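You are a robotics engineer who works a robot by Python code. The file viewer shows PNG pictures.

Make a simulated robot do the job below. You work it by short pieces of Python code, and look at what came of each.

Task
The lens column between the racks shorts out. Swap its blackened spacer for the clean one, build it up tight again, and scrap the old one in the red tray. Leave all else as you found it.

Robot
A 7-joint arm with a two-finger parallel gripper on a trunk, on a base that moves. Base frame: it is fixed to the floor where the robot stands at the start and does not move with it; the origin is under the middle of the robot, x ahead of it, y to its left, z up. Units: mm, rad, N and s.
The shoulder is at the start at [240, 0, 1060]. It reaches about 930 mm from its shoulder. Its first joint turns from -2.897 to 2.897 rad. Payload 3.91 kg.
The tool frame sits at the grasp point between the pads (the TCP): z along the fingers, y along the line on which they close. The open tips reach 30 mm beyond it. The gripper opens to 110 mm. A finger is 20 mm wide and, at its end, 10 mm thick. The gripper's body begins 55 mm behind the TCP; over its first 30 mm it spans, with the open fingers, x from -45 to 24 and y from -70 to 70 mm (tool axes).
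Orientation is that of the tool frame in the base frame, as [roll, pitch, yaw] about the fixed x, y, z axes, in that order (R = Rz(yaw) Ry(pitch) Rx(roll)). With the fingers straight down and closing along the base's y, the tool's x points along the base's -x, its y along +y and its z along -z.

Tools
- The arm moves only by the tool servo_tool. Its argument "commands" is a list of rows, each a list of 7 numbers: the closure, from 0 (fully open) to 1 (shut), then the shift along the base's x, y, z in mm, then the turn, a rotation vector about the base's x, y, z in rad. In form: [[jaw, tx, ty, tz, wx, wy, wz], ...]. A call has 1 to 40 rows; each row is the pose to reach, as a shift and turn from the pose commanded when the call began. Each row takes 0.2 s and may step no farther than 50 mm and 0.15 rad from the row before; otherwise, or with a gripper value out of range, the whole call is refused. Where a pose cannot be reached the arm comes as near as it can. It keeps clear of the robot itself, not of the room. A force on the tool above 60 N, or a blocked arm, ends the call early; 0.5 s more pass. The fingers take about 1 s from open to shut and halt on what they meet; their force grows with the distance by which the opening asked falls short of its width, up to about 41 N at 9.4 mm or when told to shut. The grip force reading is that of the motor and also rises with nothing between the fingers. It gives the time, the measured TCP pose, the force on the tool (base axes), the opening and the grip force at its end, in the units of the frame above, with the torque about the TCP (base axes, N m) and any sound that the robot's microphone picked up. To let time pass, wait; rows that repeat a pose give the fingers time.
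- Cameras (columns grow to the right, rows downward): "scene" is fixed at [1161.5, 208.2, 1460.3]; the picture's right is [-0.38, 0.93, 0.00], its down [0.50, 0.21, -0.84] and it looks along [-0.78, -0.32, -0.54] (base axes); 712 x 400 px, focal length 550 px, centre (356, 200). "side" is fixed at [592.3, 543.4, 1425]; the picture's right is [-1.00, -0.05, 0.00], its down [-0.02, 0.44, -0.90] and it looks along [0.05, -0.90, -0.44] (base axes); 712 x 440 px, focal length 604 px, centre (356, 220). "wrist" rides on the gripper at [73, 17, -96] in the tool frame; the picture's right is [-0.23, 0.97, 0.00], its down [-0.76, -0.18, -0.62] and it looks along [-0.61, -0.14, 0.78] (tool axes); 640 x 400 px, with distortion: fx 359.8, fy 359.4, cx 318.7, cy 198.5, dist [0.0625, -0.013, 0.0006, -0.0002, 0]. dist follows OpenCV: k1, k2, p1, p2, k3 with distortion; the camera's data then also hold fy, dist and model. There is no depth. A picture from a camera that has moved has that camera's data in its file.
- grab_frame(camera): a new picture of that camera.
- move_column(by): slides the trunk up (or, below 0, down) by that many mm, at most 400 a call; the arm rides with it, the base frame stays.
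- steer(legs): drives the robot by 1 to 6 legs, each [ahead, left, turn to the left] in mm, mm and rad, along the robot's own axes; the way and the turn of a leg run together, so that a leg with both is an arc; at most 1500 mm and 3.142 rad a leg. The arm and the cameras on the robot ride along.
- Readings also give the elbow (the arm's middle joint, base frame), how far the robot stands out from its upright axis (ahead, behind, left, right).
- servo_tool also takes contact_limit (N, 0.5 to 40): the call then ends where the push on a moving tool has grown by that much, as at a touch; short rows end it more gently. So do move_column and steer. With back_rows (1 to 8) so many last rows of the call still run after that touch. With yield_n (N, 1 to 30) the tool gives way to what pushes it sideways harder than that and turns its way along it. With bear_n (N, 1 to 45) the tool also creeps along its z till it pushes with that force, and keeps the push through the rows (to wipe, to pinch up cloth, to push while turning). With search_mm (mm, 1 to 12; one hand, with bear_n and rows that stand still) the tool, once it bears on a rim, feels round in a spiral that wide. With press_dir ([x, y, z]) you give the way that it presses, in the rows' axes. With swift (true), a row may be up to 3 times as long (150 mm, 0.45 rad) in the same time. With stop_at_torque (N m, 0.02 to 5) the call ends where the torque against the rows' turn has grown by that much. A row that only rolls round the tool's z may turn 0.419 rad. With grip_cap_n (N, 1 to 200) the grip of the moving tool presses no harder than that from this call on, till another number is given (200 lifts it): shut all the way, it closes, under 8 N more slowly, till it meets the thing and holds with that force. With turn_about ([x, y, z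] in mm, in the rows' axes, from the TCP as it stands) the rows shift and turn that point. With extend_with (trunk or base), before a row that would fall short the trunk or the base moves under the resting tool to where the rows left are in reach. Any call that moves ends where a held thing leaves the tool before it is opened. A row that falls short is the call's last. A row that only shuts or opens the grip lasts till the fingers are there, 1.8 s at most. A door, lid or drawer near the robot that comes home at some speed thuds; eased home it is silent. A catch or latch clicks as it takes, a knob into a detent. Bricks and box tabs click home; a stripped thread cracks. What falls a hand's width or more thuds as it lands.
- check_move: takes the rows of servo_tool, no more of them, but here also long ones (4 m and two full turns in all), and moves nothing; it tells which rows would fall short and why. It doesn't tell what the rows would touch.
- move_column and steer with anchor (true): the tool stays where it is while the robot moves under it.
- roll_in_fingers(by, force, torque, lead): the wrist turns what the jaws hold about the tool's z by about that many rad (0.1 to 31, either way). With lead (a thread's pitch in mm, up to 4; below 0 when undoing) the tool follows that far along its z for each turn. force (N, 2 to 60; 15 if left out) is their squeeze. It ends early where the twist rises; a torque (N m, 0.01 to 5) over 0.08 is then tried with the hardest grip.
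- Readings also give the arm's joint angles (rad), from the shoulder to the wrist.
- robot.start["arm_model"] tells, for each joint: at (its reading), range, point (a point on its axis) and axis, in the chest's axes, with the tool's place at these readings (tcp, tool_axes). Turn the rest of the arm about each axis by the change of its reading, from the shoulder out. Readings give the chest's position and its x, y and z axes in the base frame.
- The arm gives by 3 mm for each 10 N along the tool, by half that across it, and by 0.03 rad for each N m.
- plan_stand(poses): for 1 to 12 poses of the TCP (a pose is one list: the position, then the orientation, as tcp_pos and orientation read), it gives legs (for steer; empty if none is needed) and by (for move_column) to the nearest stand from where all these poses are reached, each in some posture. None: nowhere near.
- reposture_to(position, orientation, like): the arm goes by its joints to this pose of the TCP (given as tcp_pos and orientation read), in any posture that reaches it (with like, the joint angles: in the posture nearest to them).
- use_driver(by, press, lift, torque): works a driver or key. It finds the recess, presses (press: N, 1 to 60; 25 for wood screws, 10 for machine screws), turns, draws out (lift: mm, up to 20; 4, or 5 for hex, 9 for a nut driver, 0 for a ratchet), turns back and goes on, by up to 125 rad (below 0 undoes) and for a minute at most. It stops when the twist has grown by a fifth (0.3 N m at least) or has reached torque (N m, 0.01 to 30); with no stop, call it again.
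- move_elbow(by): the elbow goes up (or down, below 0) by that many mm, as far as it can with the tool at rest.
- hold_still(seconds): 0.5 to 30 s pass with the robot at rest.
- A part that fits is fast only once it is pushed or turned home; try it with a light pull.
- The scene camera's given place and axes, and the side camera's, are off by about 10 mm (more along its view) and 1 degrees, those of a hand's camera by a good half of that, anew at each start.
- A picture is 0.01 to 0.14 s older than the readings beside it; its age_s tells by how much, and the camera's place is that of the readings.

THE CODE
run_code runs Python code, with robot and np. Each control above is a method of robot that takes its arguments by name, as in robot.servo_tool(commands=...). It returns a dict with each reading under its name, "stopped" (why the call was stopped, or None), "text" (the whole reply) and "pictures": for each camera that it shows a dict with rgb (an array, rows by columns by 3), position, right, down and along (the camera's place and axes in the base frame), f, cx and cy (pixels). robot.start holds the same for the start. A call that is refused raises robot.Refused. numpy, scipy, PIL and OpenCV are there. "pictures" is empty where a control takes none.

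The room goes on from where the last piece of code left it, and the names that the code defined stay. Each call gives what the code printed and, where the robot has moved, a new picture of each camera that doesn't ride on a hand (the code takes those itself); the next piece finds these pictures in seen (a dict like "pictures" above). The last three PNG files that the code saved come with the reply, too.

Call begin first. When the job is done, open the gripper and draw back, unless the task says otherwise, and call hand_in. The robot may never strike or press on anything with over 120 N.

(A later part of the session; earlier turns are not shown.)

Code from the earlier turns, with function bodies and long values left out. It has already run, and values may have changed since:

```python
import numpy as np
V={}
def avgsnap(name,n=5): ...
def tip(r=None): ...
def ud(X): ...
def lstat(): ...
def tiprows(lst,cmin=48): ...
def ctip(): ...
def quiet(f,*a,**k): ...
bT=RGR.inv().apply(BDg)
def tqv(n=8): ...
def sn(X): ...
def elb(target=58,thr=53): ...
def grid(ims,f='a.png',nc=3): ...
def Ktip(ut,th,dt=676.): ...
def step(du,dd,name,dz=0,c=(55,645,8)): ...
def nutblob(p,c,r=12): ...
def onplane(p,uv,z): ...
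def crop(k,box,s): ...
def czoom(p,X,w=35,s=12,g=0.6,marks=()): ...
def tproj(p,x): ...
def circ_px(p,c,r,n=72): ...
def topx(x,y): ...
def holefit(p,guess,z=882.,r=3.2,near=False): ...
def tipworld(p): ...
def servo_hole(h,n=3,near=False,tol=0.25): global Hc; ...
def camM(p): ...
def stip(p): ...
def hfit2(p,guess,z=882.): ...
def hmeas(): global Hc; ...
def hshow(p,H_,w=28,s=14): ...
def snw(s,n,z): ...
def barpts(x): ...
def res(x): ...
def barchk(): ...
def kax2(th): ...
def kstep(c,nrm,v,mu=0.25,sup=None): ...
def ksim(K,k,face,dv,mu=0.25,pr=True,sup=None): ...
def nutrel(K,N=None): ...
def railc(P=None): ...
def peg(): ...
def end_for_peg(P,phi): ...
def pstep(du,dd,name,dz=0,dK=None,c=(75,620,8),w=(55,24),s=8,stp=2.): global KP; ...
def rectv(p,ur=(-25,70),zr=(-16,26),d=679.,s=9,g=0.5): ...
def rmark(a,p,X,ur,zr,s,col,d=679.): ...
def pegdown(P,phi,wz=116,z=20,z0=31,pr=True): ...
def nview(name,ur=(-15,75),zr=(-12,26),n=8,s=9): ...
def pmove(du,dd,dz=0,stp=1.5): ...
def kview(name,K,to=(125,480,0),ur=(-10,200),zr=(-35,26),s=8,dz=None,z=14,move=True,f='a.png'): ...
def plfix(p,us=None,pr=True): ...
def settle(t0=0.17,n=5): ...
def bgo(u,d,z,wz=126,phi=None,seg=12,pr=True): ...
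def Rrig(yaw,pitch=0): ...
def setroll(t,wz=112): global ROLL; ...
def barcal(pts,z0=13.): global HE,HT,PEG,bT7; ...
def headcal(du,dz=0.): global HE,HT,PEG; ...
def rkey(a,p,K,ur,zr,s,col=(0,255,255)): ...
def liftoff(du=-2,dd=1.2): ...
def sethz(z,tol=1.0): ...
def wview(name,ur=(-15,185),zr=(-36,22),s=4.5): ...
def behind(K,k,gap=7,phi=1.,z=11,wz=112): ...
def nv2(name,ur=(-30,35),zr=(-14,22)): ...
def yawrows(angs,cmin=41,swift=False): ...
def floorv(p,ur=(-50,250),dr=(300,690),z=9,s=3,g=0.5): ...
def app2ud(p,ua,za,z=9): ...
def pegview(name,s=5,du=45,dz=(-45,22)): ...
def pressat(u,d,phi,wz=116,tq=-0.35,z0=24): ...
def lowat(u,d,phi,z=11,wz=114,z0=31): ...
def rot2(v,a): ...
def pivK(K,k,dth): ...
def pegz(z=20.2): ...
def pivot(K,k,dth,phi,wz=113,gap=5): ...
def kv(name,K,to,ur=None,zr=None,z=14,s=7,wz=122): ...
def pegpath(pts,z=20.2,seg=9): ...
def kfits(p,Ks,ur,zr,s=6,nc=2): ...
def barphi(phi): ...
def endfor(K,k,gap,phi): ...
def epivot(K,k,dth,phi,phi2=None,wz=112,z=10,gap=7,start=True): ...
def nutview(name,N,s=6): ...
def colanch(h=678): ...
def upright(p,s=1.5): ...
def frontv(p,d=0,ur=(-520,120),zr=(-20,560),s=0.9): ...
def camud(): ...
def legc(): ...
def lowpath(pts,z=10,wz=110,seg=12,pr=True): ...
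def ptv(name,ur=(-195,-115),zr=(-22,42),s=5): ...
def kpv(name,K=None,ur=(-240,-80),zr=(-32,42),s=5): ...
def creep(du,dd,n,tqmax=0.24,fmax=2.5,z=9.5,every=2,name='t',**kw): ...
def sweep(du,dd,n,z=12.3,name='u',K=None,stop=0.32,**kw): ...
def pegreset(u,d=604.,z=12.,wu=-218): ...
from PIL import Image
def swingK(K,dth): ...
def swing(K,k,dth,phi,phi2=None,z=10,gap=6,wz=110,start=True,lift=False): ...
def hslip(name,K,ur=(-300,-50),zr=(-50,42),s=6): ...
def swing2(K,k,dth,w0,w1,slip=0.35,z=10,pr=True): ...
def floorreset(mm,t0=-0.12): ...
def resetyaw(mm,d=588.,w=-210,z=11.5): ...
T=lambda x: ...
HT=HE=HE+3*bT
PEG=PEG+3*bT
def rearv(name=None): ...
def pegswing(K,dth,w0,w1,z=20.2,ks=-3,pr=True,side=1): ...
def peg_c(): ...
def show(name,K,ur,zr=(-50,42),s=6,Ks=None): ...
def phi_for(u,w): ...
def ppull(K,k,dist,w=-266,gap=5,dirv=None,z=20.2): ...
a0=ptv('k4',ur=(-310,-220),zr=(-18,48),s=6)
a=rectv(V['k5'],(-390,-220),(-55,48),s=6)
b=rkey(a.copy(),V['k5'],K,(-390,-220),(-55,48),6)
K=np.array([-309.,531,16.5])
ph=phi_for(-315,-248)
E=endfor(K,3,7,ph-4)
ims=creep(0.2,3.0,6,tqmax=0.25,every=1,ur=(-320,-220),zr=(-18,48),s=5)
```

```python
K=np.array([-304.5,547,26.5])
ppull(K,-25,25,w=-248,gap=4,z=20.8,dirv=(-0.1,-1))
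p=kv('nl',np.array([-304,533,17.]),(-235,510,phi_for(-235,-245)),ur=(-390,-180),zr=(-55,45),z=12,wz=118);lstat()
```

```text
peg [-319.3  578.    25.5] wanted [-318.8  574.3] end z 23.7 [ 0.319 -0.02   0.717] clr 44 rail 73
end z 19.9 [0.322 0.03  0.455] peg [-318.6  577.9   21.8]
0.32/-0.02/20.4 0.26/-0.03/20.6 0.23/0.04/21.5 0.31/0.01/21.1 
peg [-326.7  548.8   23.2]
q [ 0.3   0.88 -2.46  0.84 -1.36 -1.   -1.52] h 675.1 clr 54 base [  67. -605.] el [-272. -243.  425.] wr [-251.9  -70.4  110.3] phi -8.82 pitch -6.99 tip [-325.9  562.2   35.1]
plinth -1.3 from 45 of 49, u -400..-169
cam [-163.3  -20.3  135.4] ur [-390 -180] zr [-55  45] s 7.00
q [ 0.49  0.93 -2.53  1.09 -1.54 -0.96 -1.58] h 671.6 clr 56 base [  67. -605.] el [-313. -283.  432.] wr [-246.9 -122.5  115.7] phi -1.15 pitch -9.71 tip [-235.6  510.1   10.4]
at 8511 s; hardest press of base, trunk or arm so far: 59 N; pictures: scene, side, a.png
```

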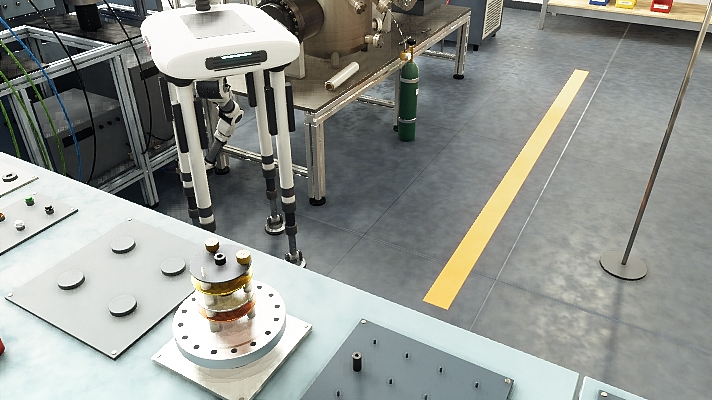

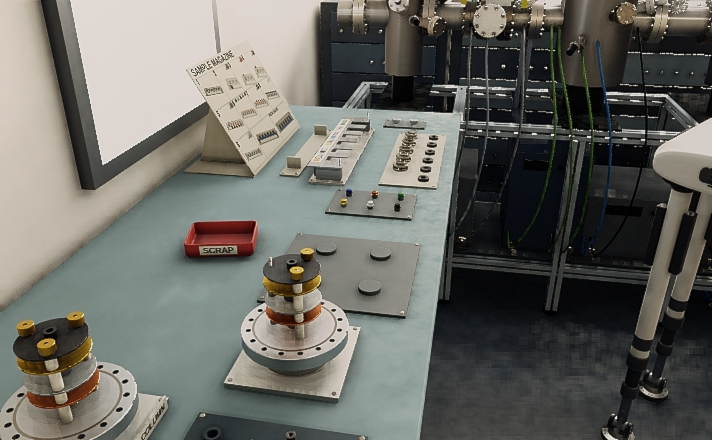

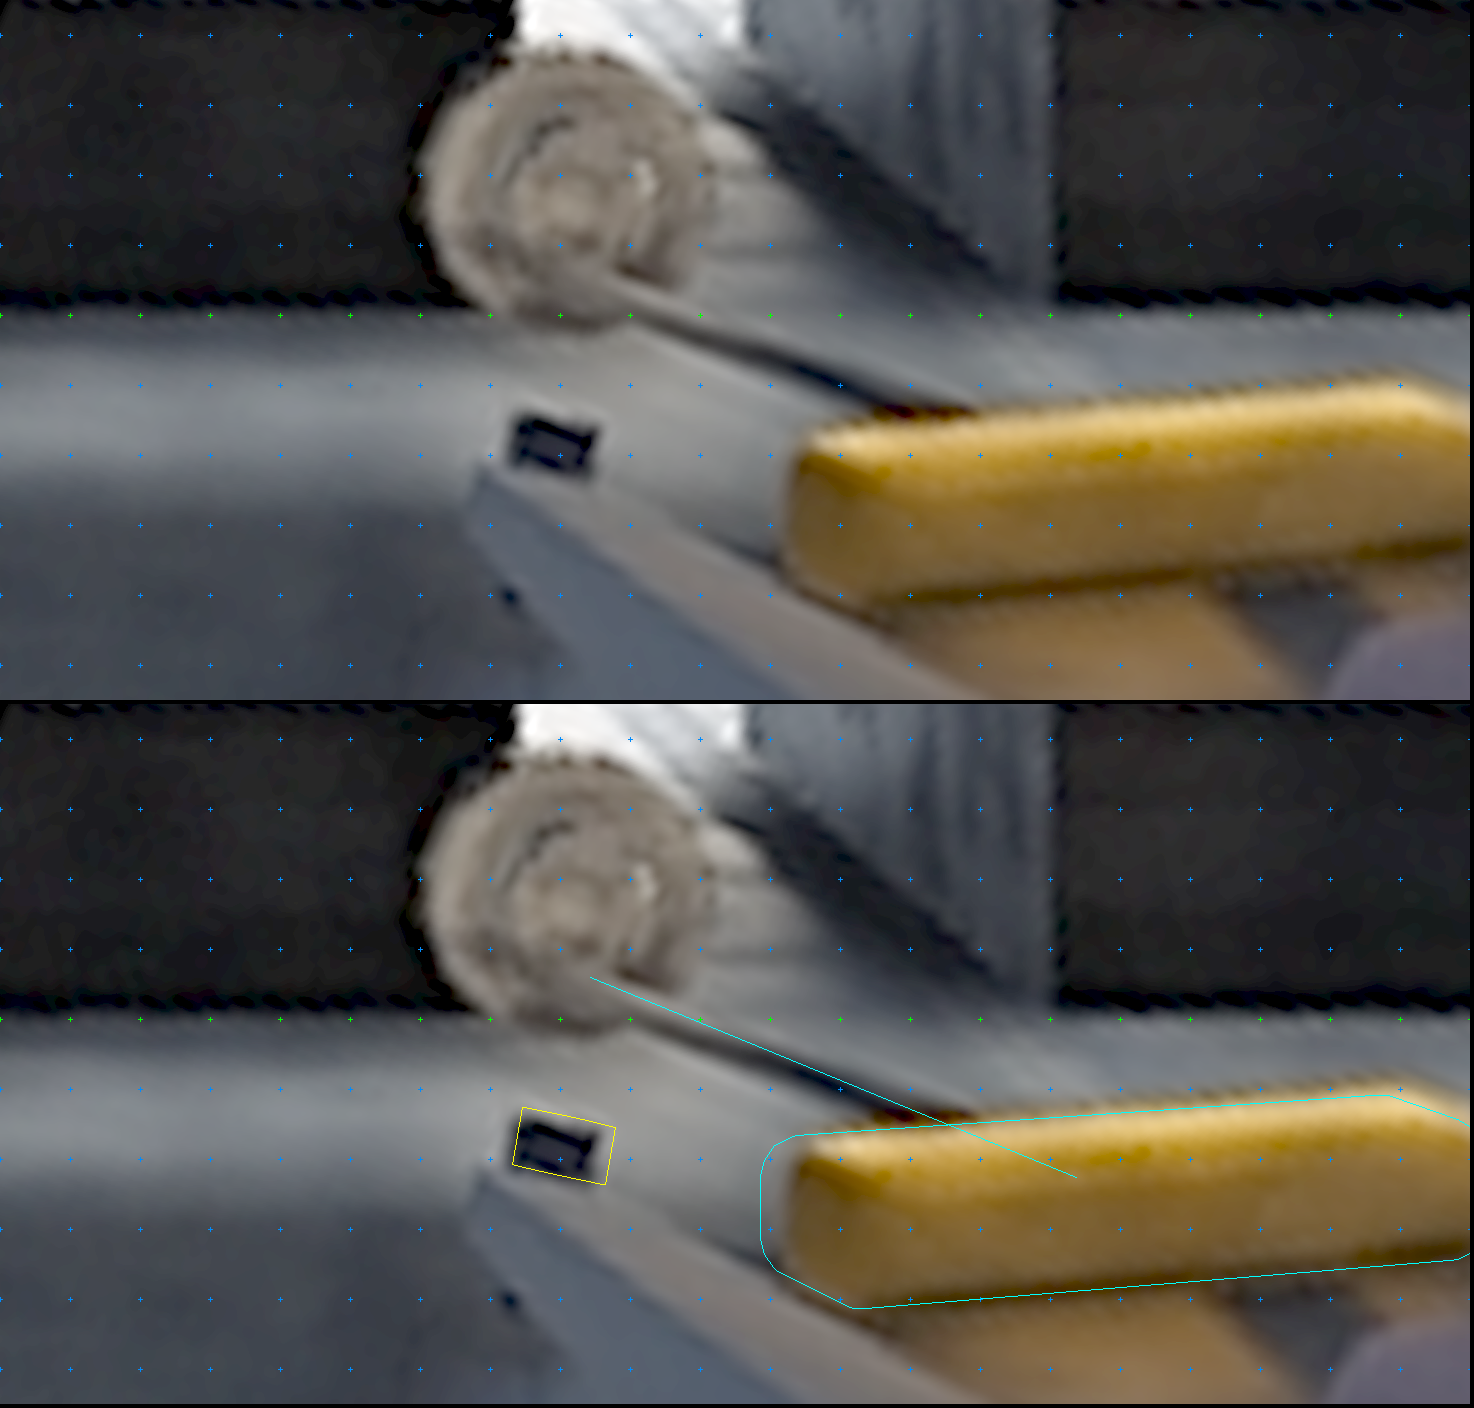

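```python
K=np.array([-308.,534,19]);ph=phi_for(-287,-250);E=endfor(K,31,6,ph-4);print(E,ph)
lowpath([(-250,498,phi_for(-250,-246)),(E[0],E[1]-5,ph),(E[0],E[1],ph)],z=10.5,wz=114,pr=False)
ims=creep(-0.3,2.2,6,tqmax=0.25,z=10,every=1,ur=(-320,-220),zr=(-18,48),s=5)
grid(ims,nc=3);lstat()
```

```text
[-291.10445909  509.5476705 ] -5.585356740812021

q [ 0.48  0.92 -2.52  1.05 -1.47 -0.98 -1.59] h 672.4 clr 54 base [  67. -605.] el [-310. -284.  430.] wr [-252.7 -120.9  112.8] phi -5.72 pitch -9.36 tip [-291.9  511.2   11.4]
[-293.8  513.8    8.9] [ 0.388 -0.115 -0.882]
[-295.   516.4   10.5] [ 0.393 -0.18  -1.133]
[-295.5  517.8   10. ] [ 0.395 -0.195 -1.79 ]
[-294.4  520.6   10.9] [ 0.391 -0.17  -1.2  ]
[-294.3  521.6   11.7] [ 0.351 -0.195 -0.616]
[-291.7  525.    10. ] [0.272 0.    0.733]
q [ 0.43  0.92 -2.52  1.   -1.44 -0.98 -1.56] h 670.5 clr 54 base [  67. -605.] el [-301. -271.  429.] wr [-255.7 -107.7  109.7] phi -5.40 pitch -9.19 tip [-291.5  524.9   10.1]
at 8541 s; hardest press of base, trunk or arm so far: 59 N; pictures: scene, side, a.png
```

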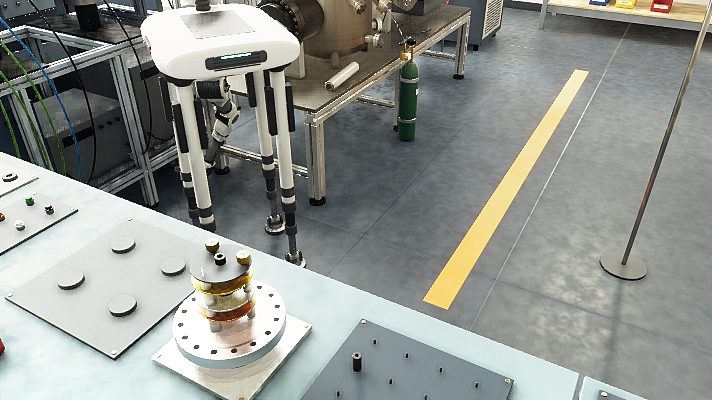

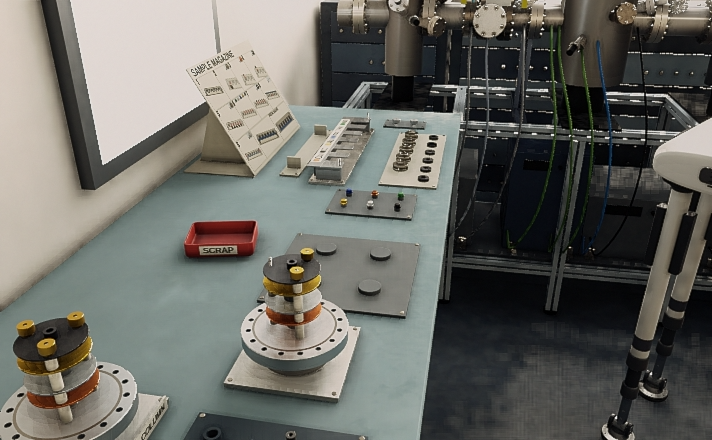

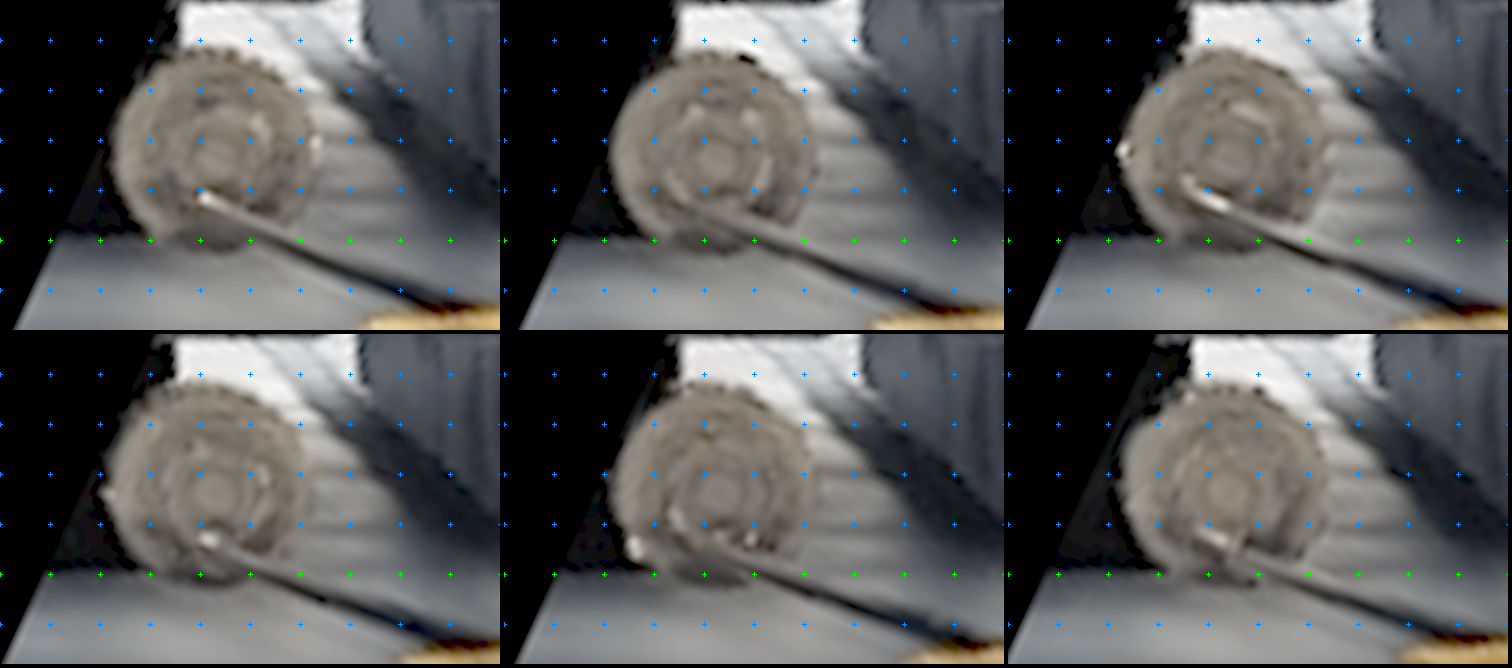

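```python
quiet(tiprows,[(0,-4,0),(0,-12,1),(0,-20,2),(0,-20,2)],cmin=41);elb()
K=np.array([-308,537,21.])
p=kv('nm',K,(-235,505,phi_for(-235,-245)),ur=(-400,-170),zr=(-55,45),z=12,wz=118);lstat()
Image.fromarray(np.hstack([rearv('ng'),rearv('nm')])).save('b.png')
```

```text
plinth -0.4 from 31 of 35, u -400..-172
cam [-159.9  -22.9  136.1] ur [-400 -170] zr [-55  45] s 7.00
q [ 0.51  0.92 -2.52  1.11 -1.54 -0.95 -1.61] h 670.9 clr 54 base [  67. -605.] el [-314. -289.  431.] wr [-242.2 -125.   116.5] phi -1.62 pitch -9.65 tip [-236.1  507.8   11.8]
at 8556 s; hardest press of base, trunk or arm so far: 59 N; pictures: scene, side, a.png, b.png
```

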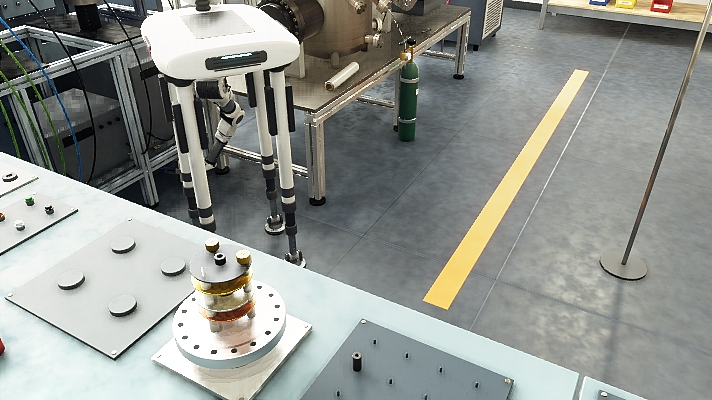

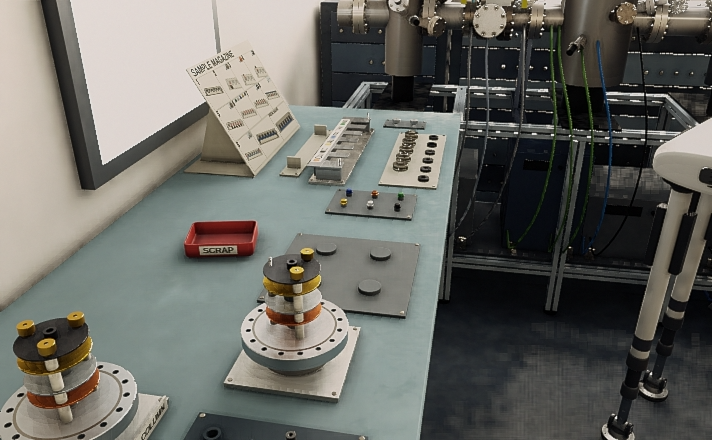

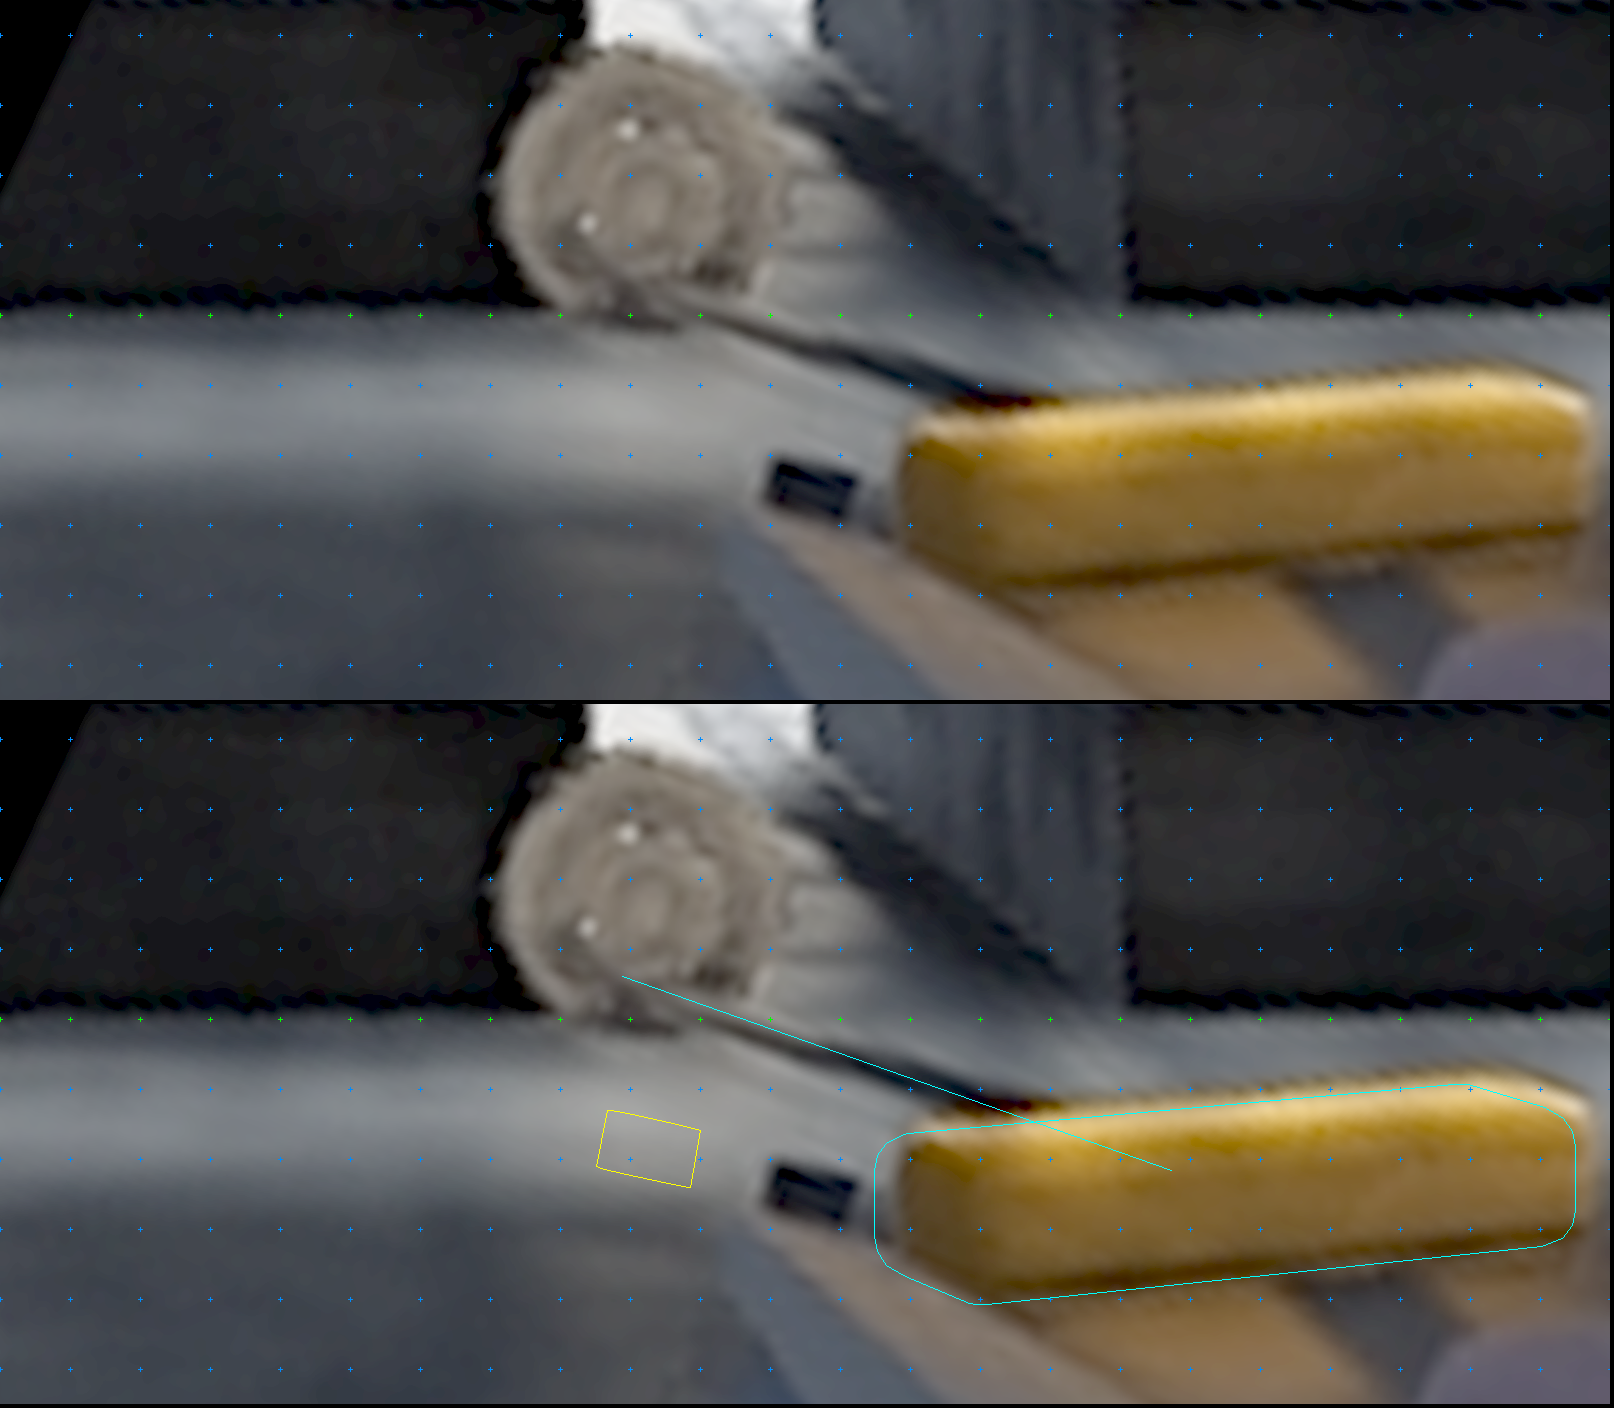

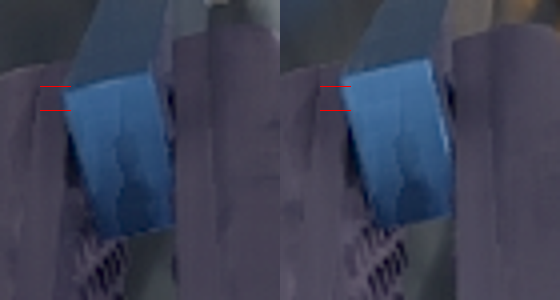

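```python
headcal(-17,-1);HT=HE=HE+4*bT;PEG=PEG+4*bT
K=np.array([-311,539,22.])
ppull(K,-25,11.5,w=-245,gap=4,z=20.8,dirv=(0,-1))
p=kv('nn',np.array([-311,533,16.]),(-245,502,phi_for(-245,-245)),ur=(-400,-170),zr=(-55,45),z=12,wz=118);lstat()
```

```text
peg [-324.4  569.9   23.8] wanted [-327.4  565.1] end z 21.9 [0.279 0.02  0.946] clr 43 rail 81
end z 20.0 [ 0.265  0.01  -0.268] peg [-325.  570.   22.]
0.31/0.00/20.5 0.28/0.02/20.7 0.27/0.00/20.6 
peg [-327.6  554.    22.2]
q [ 0.28  0.9  -2.48  0.87 -1.33 -1.02 -1.53] h 670.3 clr 54 base [  67. -605.] el [-274. -240.  426.] wr [-243.  -66.  109.] phi -8.32 pitch -6.39 tip [-328.8  569.    35.5]
plinth -1.4 from 46 of 50, u -400..-157
cam [-163.   -32.6  136.4] ur [-400 -170] zr [-55  45] s 7.00
q [ 0.54  0.94 -2.54  1.14 -1.58 -0.95 -1.6 ] h 669.8 clr 54 base [  67. -605.] el [-320. -295.  433.] wr [-249.1 -132.5  116.4] phi -0.32 pitch -9.27 tip [-245.7  503.7   10.7]
at 8601 s; hardest press of base, trunk or arm so far: 59 N; pictures: scene, side, a.png
```

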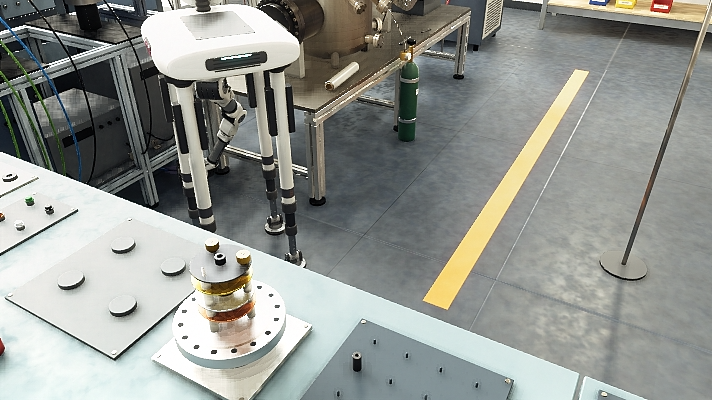

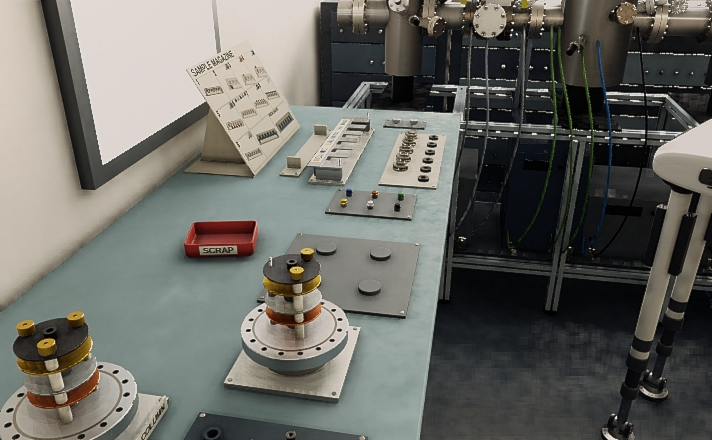

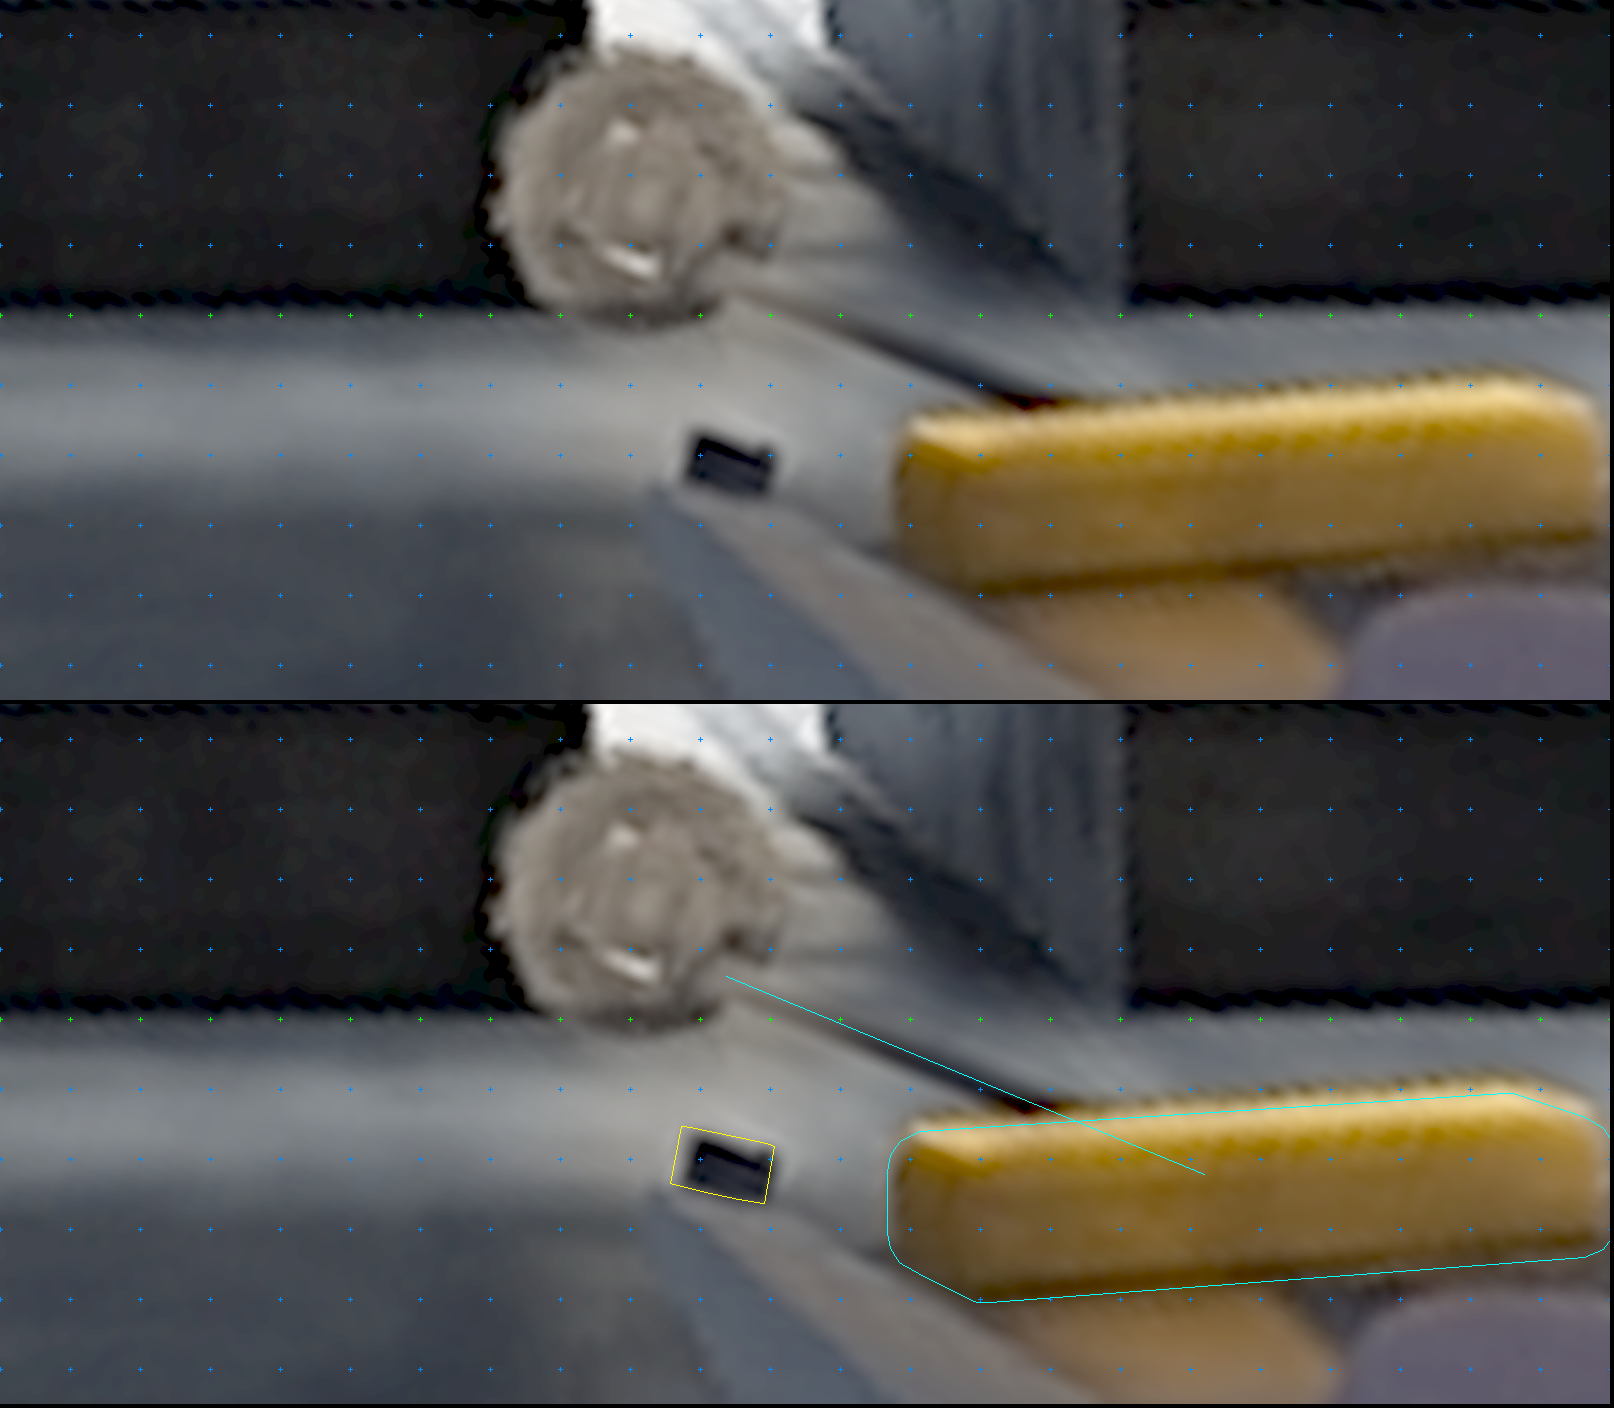

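```python
K=np.array([-311.,534,16]);ph=phi_for(-303,-252);E=endfor(K,19,6,ph-6.5);print(E,ph)
lowpath([(-252,495,phi_for(-252,-246)),(E[0],497,ph),(E[0],E[1],ph)],z=10.5,wz=114,pr=False)
ims=creep(0.1,2.2,6,tqmax=0.15,fmax=1.6,z=10,every=1,ur=(-320,-220),zr=(-18,48),s=5)
grid(ims,nc=3);lstat()
```

```text
[-304.24404466  513.85369302] -5.441968424459391

q [ 0.48  0.93 -2.53  1.08 -1.44 -0.99 -1.61] h 666.7 clr 53 base [  67. -605.] el [-312. -281.  429.] wr [-249.4 -118.1  111.7] phi -5.72 pitch -8.90 tip [-305.8  516.3   10.2]
[-306.8  517.9   10.6] [0.283 0.01  0.108]
[-306.6  519.9    9.8] [ 0.299  0.015 -0.173]
[-307.6  521.2   11.2] [0.298 0.    0.524]
[-306.3  525.1   10.3] [0.33  0.005 0.028]
[-304.   527.3    8.7] [ 0.343 -0.08  -0.956]
[-302.7  529.5   10.3] [ 0.314 -0.025 -0.984]
q [ 0.42  0.95 -2.54  1.04 -1.41 -1.   -1.58] h 665.0 clr 55 base [  67. -605.] el [-307. -267.  431.] wr [-251.4 -104.9  111.4] phi -5.33 pitch -8.88 tip [-303.6  529.9   10. ]
at 8636 s; hardest press of base, trunk or arm so far: 59 N; pictures: scene, side, a.png
```

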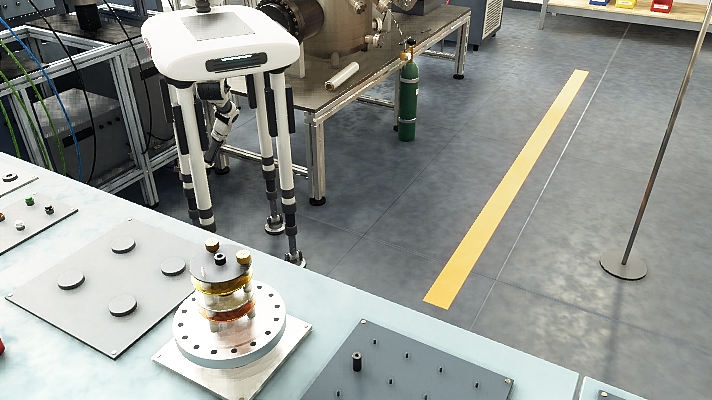

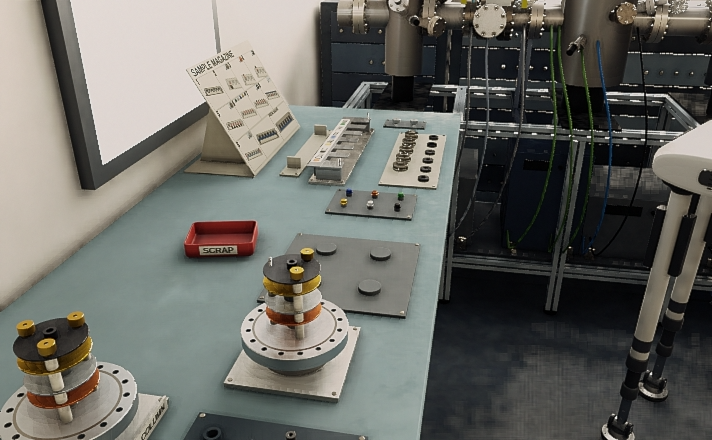

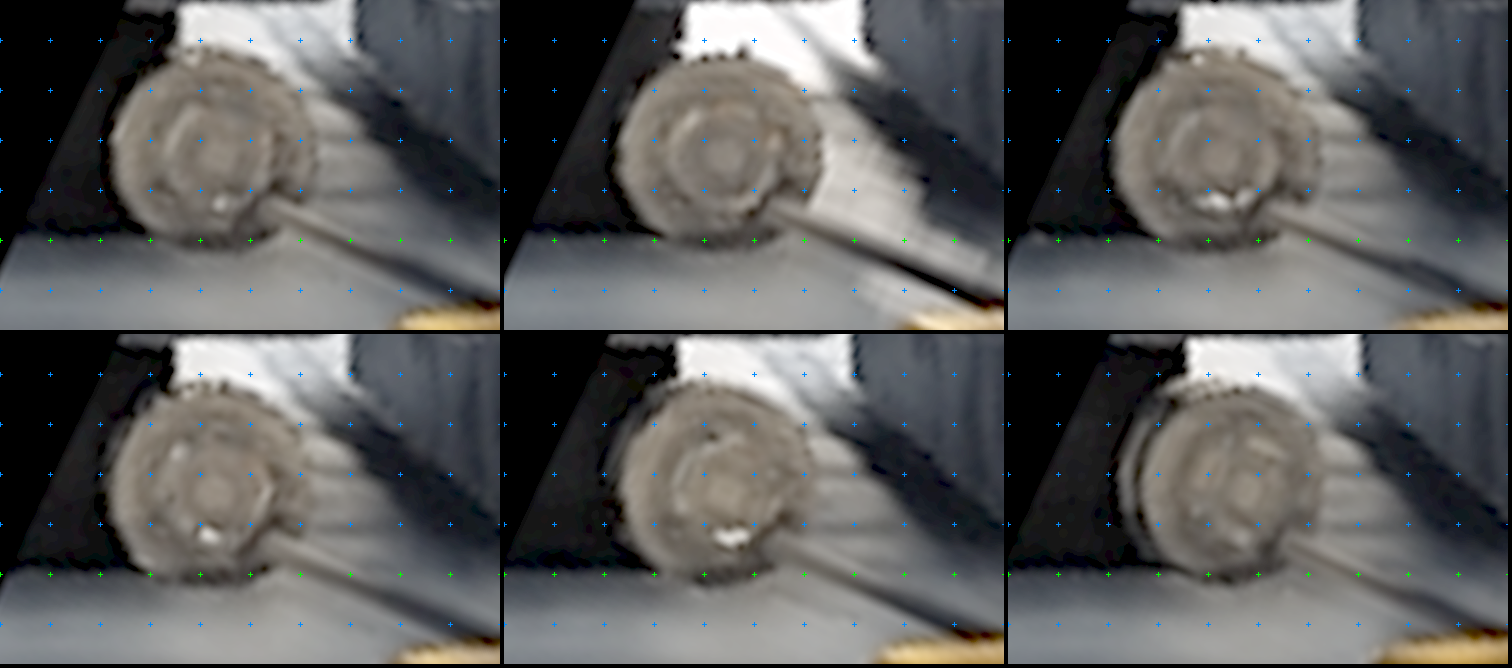

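```python
ims=creep(-0.2,2.0,3,tqmax=0.15,fmax=1.9,z=10,every=1,ur=(-320,-220),zr=(-18,48),s=6)
grid(ims,nc=3);lstat();print(ud(V['t2']['position']))
```

```text
[-304.3  532.3   11.3] [ 0.325 -0.035 -0.054]
[-304.1  533.    10.5] [0.307 0.    0.443]
[-304.2  535.4    9.6] [0.309 0.01  0.857]
q [ 0.42  0.94 -2.51  1.02 -1.43 -0.98 -1.57] h 665.3 clr 54 base [  67. -605.] el [-305. -265.  428.] wr [-252.6 -100.   111.2] phi -5.33 pitch -8.88 tip [-304.8  534.9    9.8]
[-176.51497054    7.43741724  131.3       ]
at 8644 s; hardest press of base, trunk or arm so far: 59 N; pictures: scene, side, a.png
```

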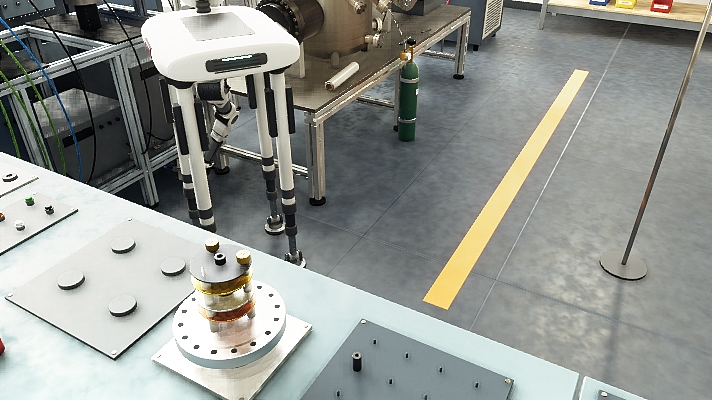

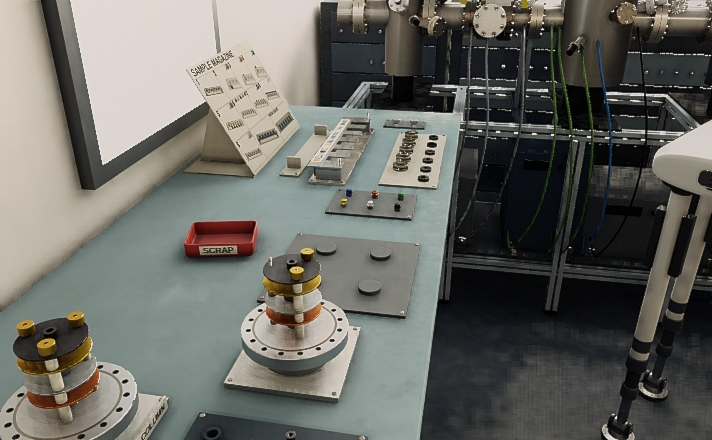

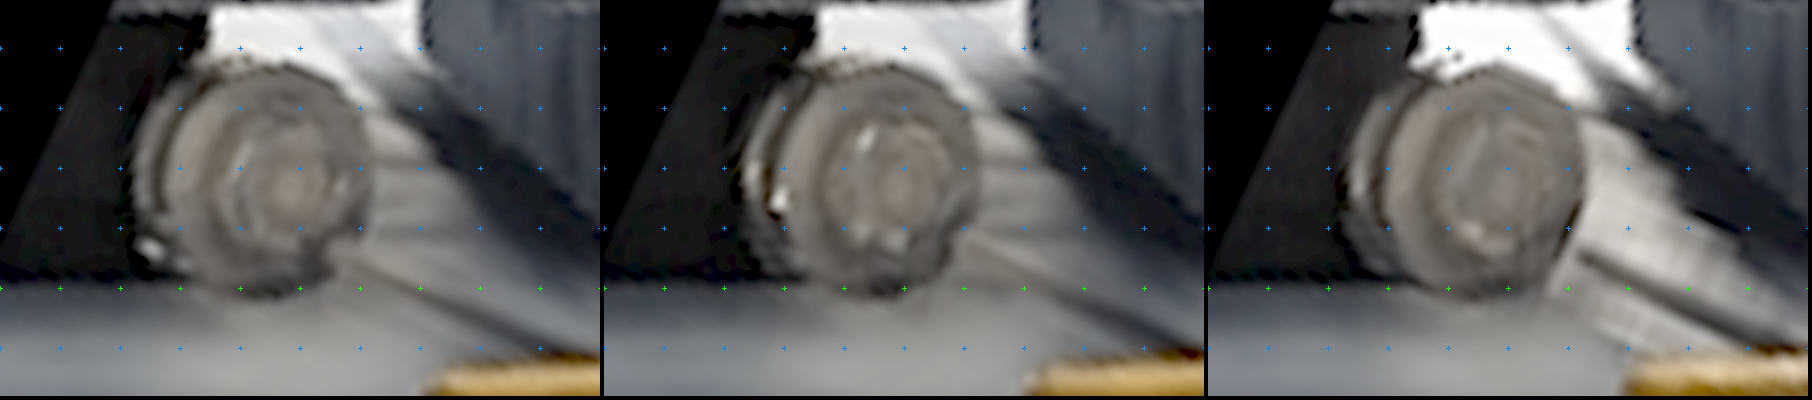

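```python
quiet(tiprows,[(0,-3,0),(0,-7,0.5),(0,-7,0.5)],cmin=41);elb()
c=ctip();lowpath([(c[0]-21,c[1]+3,phi_for(c[0]-21,-252))],z=10.5,wz=113,pr=False)
ims=creep(0.4,2.6,6,tqmax=0.15,fmax=1.9,z=10,every=2,ur=(-320,-220),zr=(-18,48),s=6)
quiet(tiprows,[(0,-3,0),(0,-8,1),(0,-8,1)],cmin=41);elb()
p=kv('no',np.array([-309,549,12.]),(-245,515,phi_for(-245,-245)),ur=(-400,-170),zr=(-55,45),z=12,wz=118);lstat();grid(ims,nc=3,f='b.png')
```

```text
q [ 0.4   0.95 -2.54  1.04 -1.34 -1.01 -1.6 ] h 663.2 clr 55 base [  67. -605.] el [-305. -262.  431.] wr [-249.5 -102.2  110.2] phi -7.44 pitch -8.90 tip [-324.9  530.2    8.7]
[-325.4  533.5    9.4] [ 0.281 -0.015 -0.217]
[-323.7  536.9   10.3] [ 0.303 -0.025 -0.379]
[-324.3  537.8    9.5] [ 0.284 -0.01   0.104]
[-323.7  542.3    9.9] [ 0.292  0.    -0.019]
[-324.7  543.5    9.3] [ 0.315 -0.015 -0.004]
[-323.8  547.8   10.6] [0.306 0.035 0.333]
plinth -0.0 from 34 of 34, u -400..-157
cam [-159.6  -19.9  137.5] ur [-400 -170] zr [-55  45] s 7.00
q [ 0.51  0.96 -2.52  1.16 -1.53 -0.95 -1.62] h 659.1 clr 51 base [  67. -605.] el [-321. -285.  428.] wr [-244.3 -120.2  117.1] phi -0.89 pitch -9.23 tip [-247.1  516.2   11.9]
at 8683 s; hardest press of base, trunk or arm so far: 59 N; pictures: scene, side, a.png, b.png
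```

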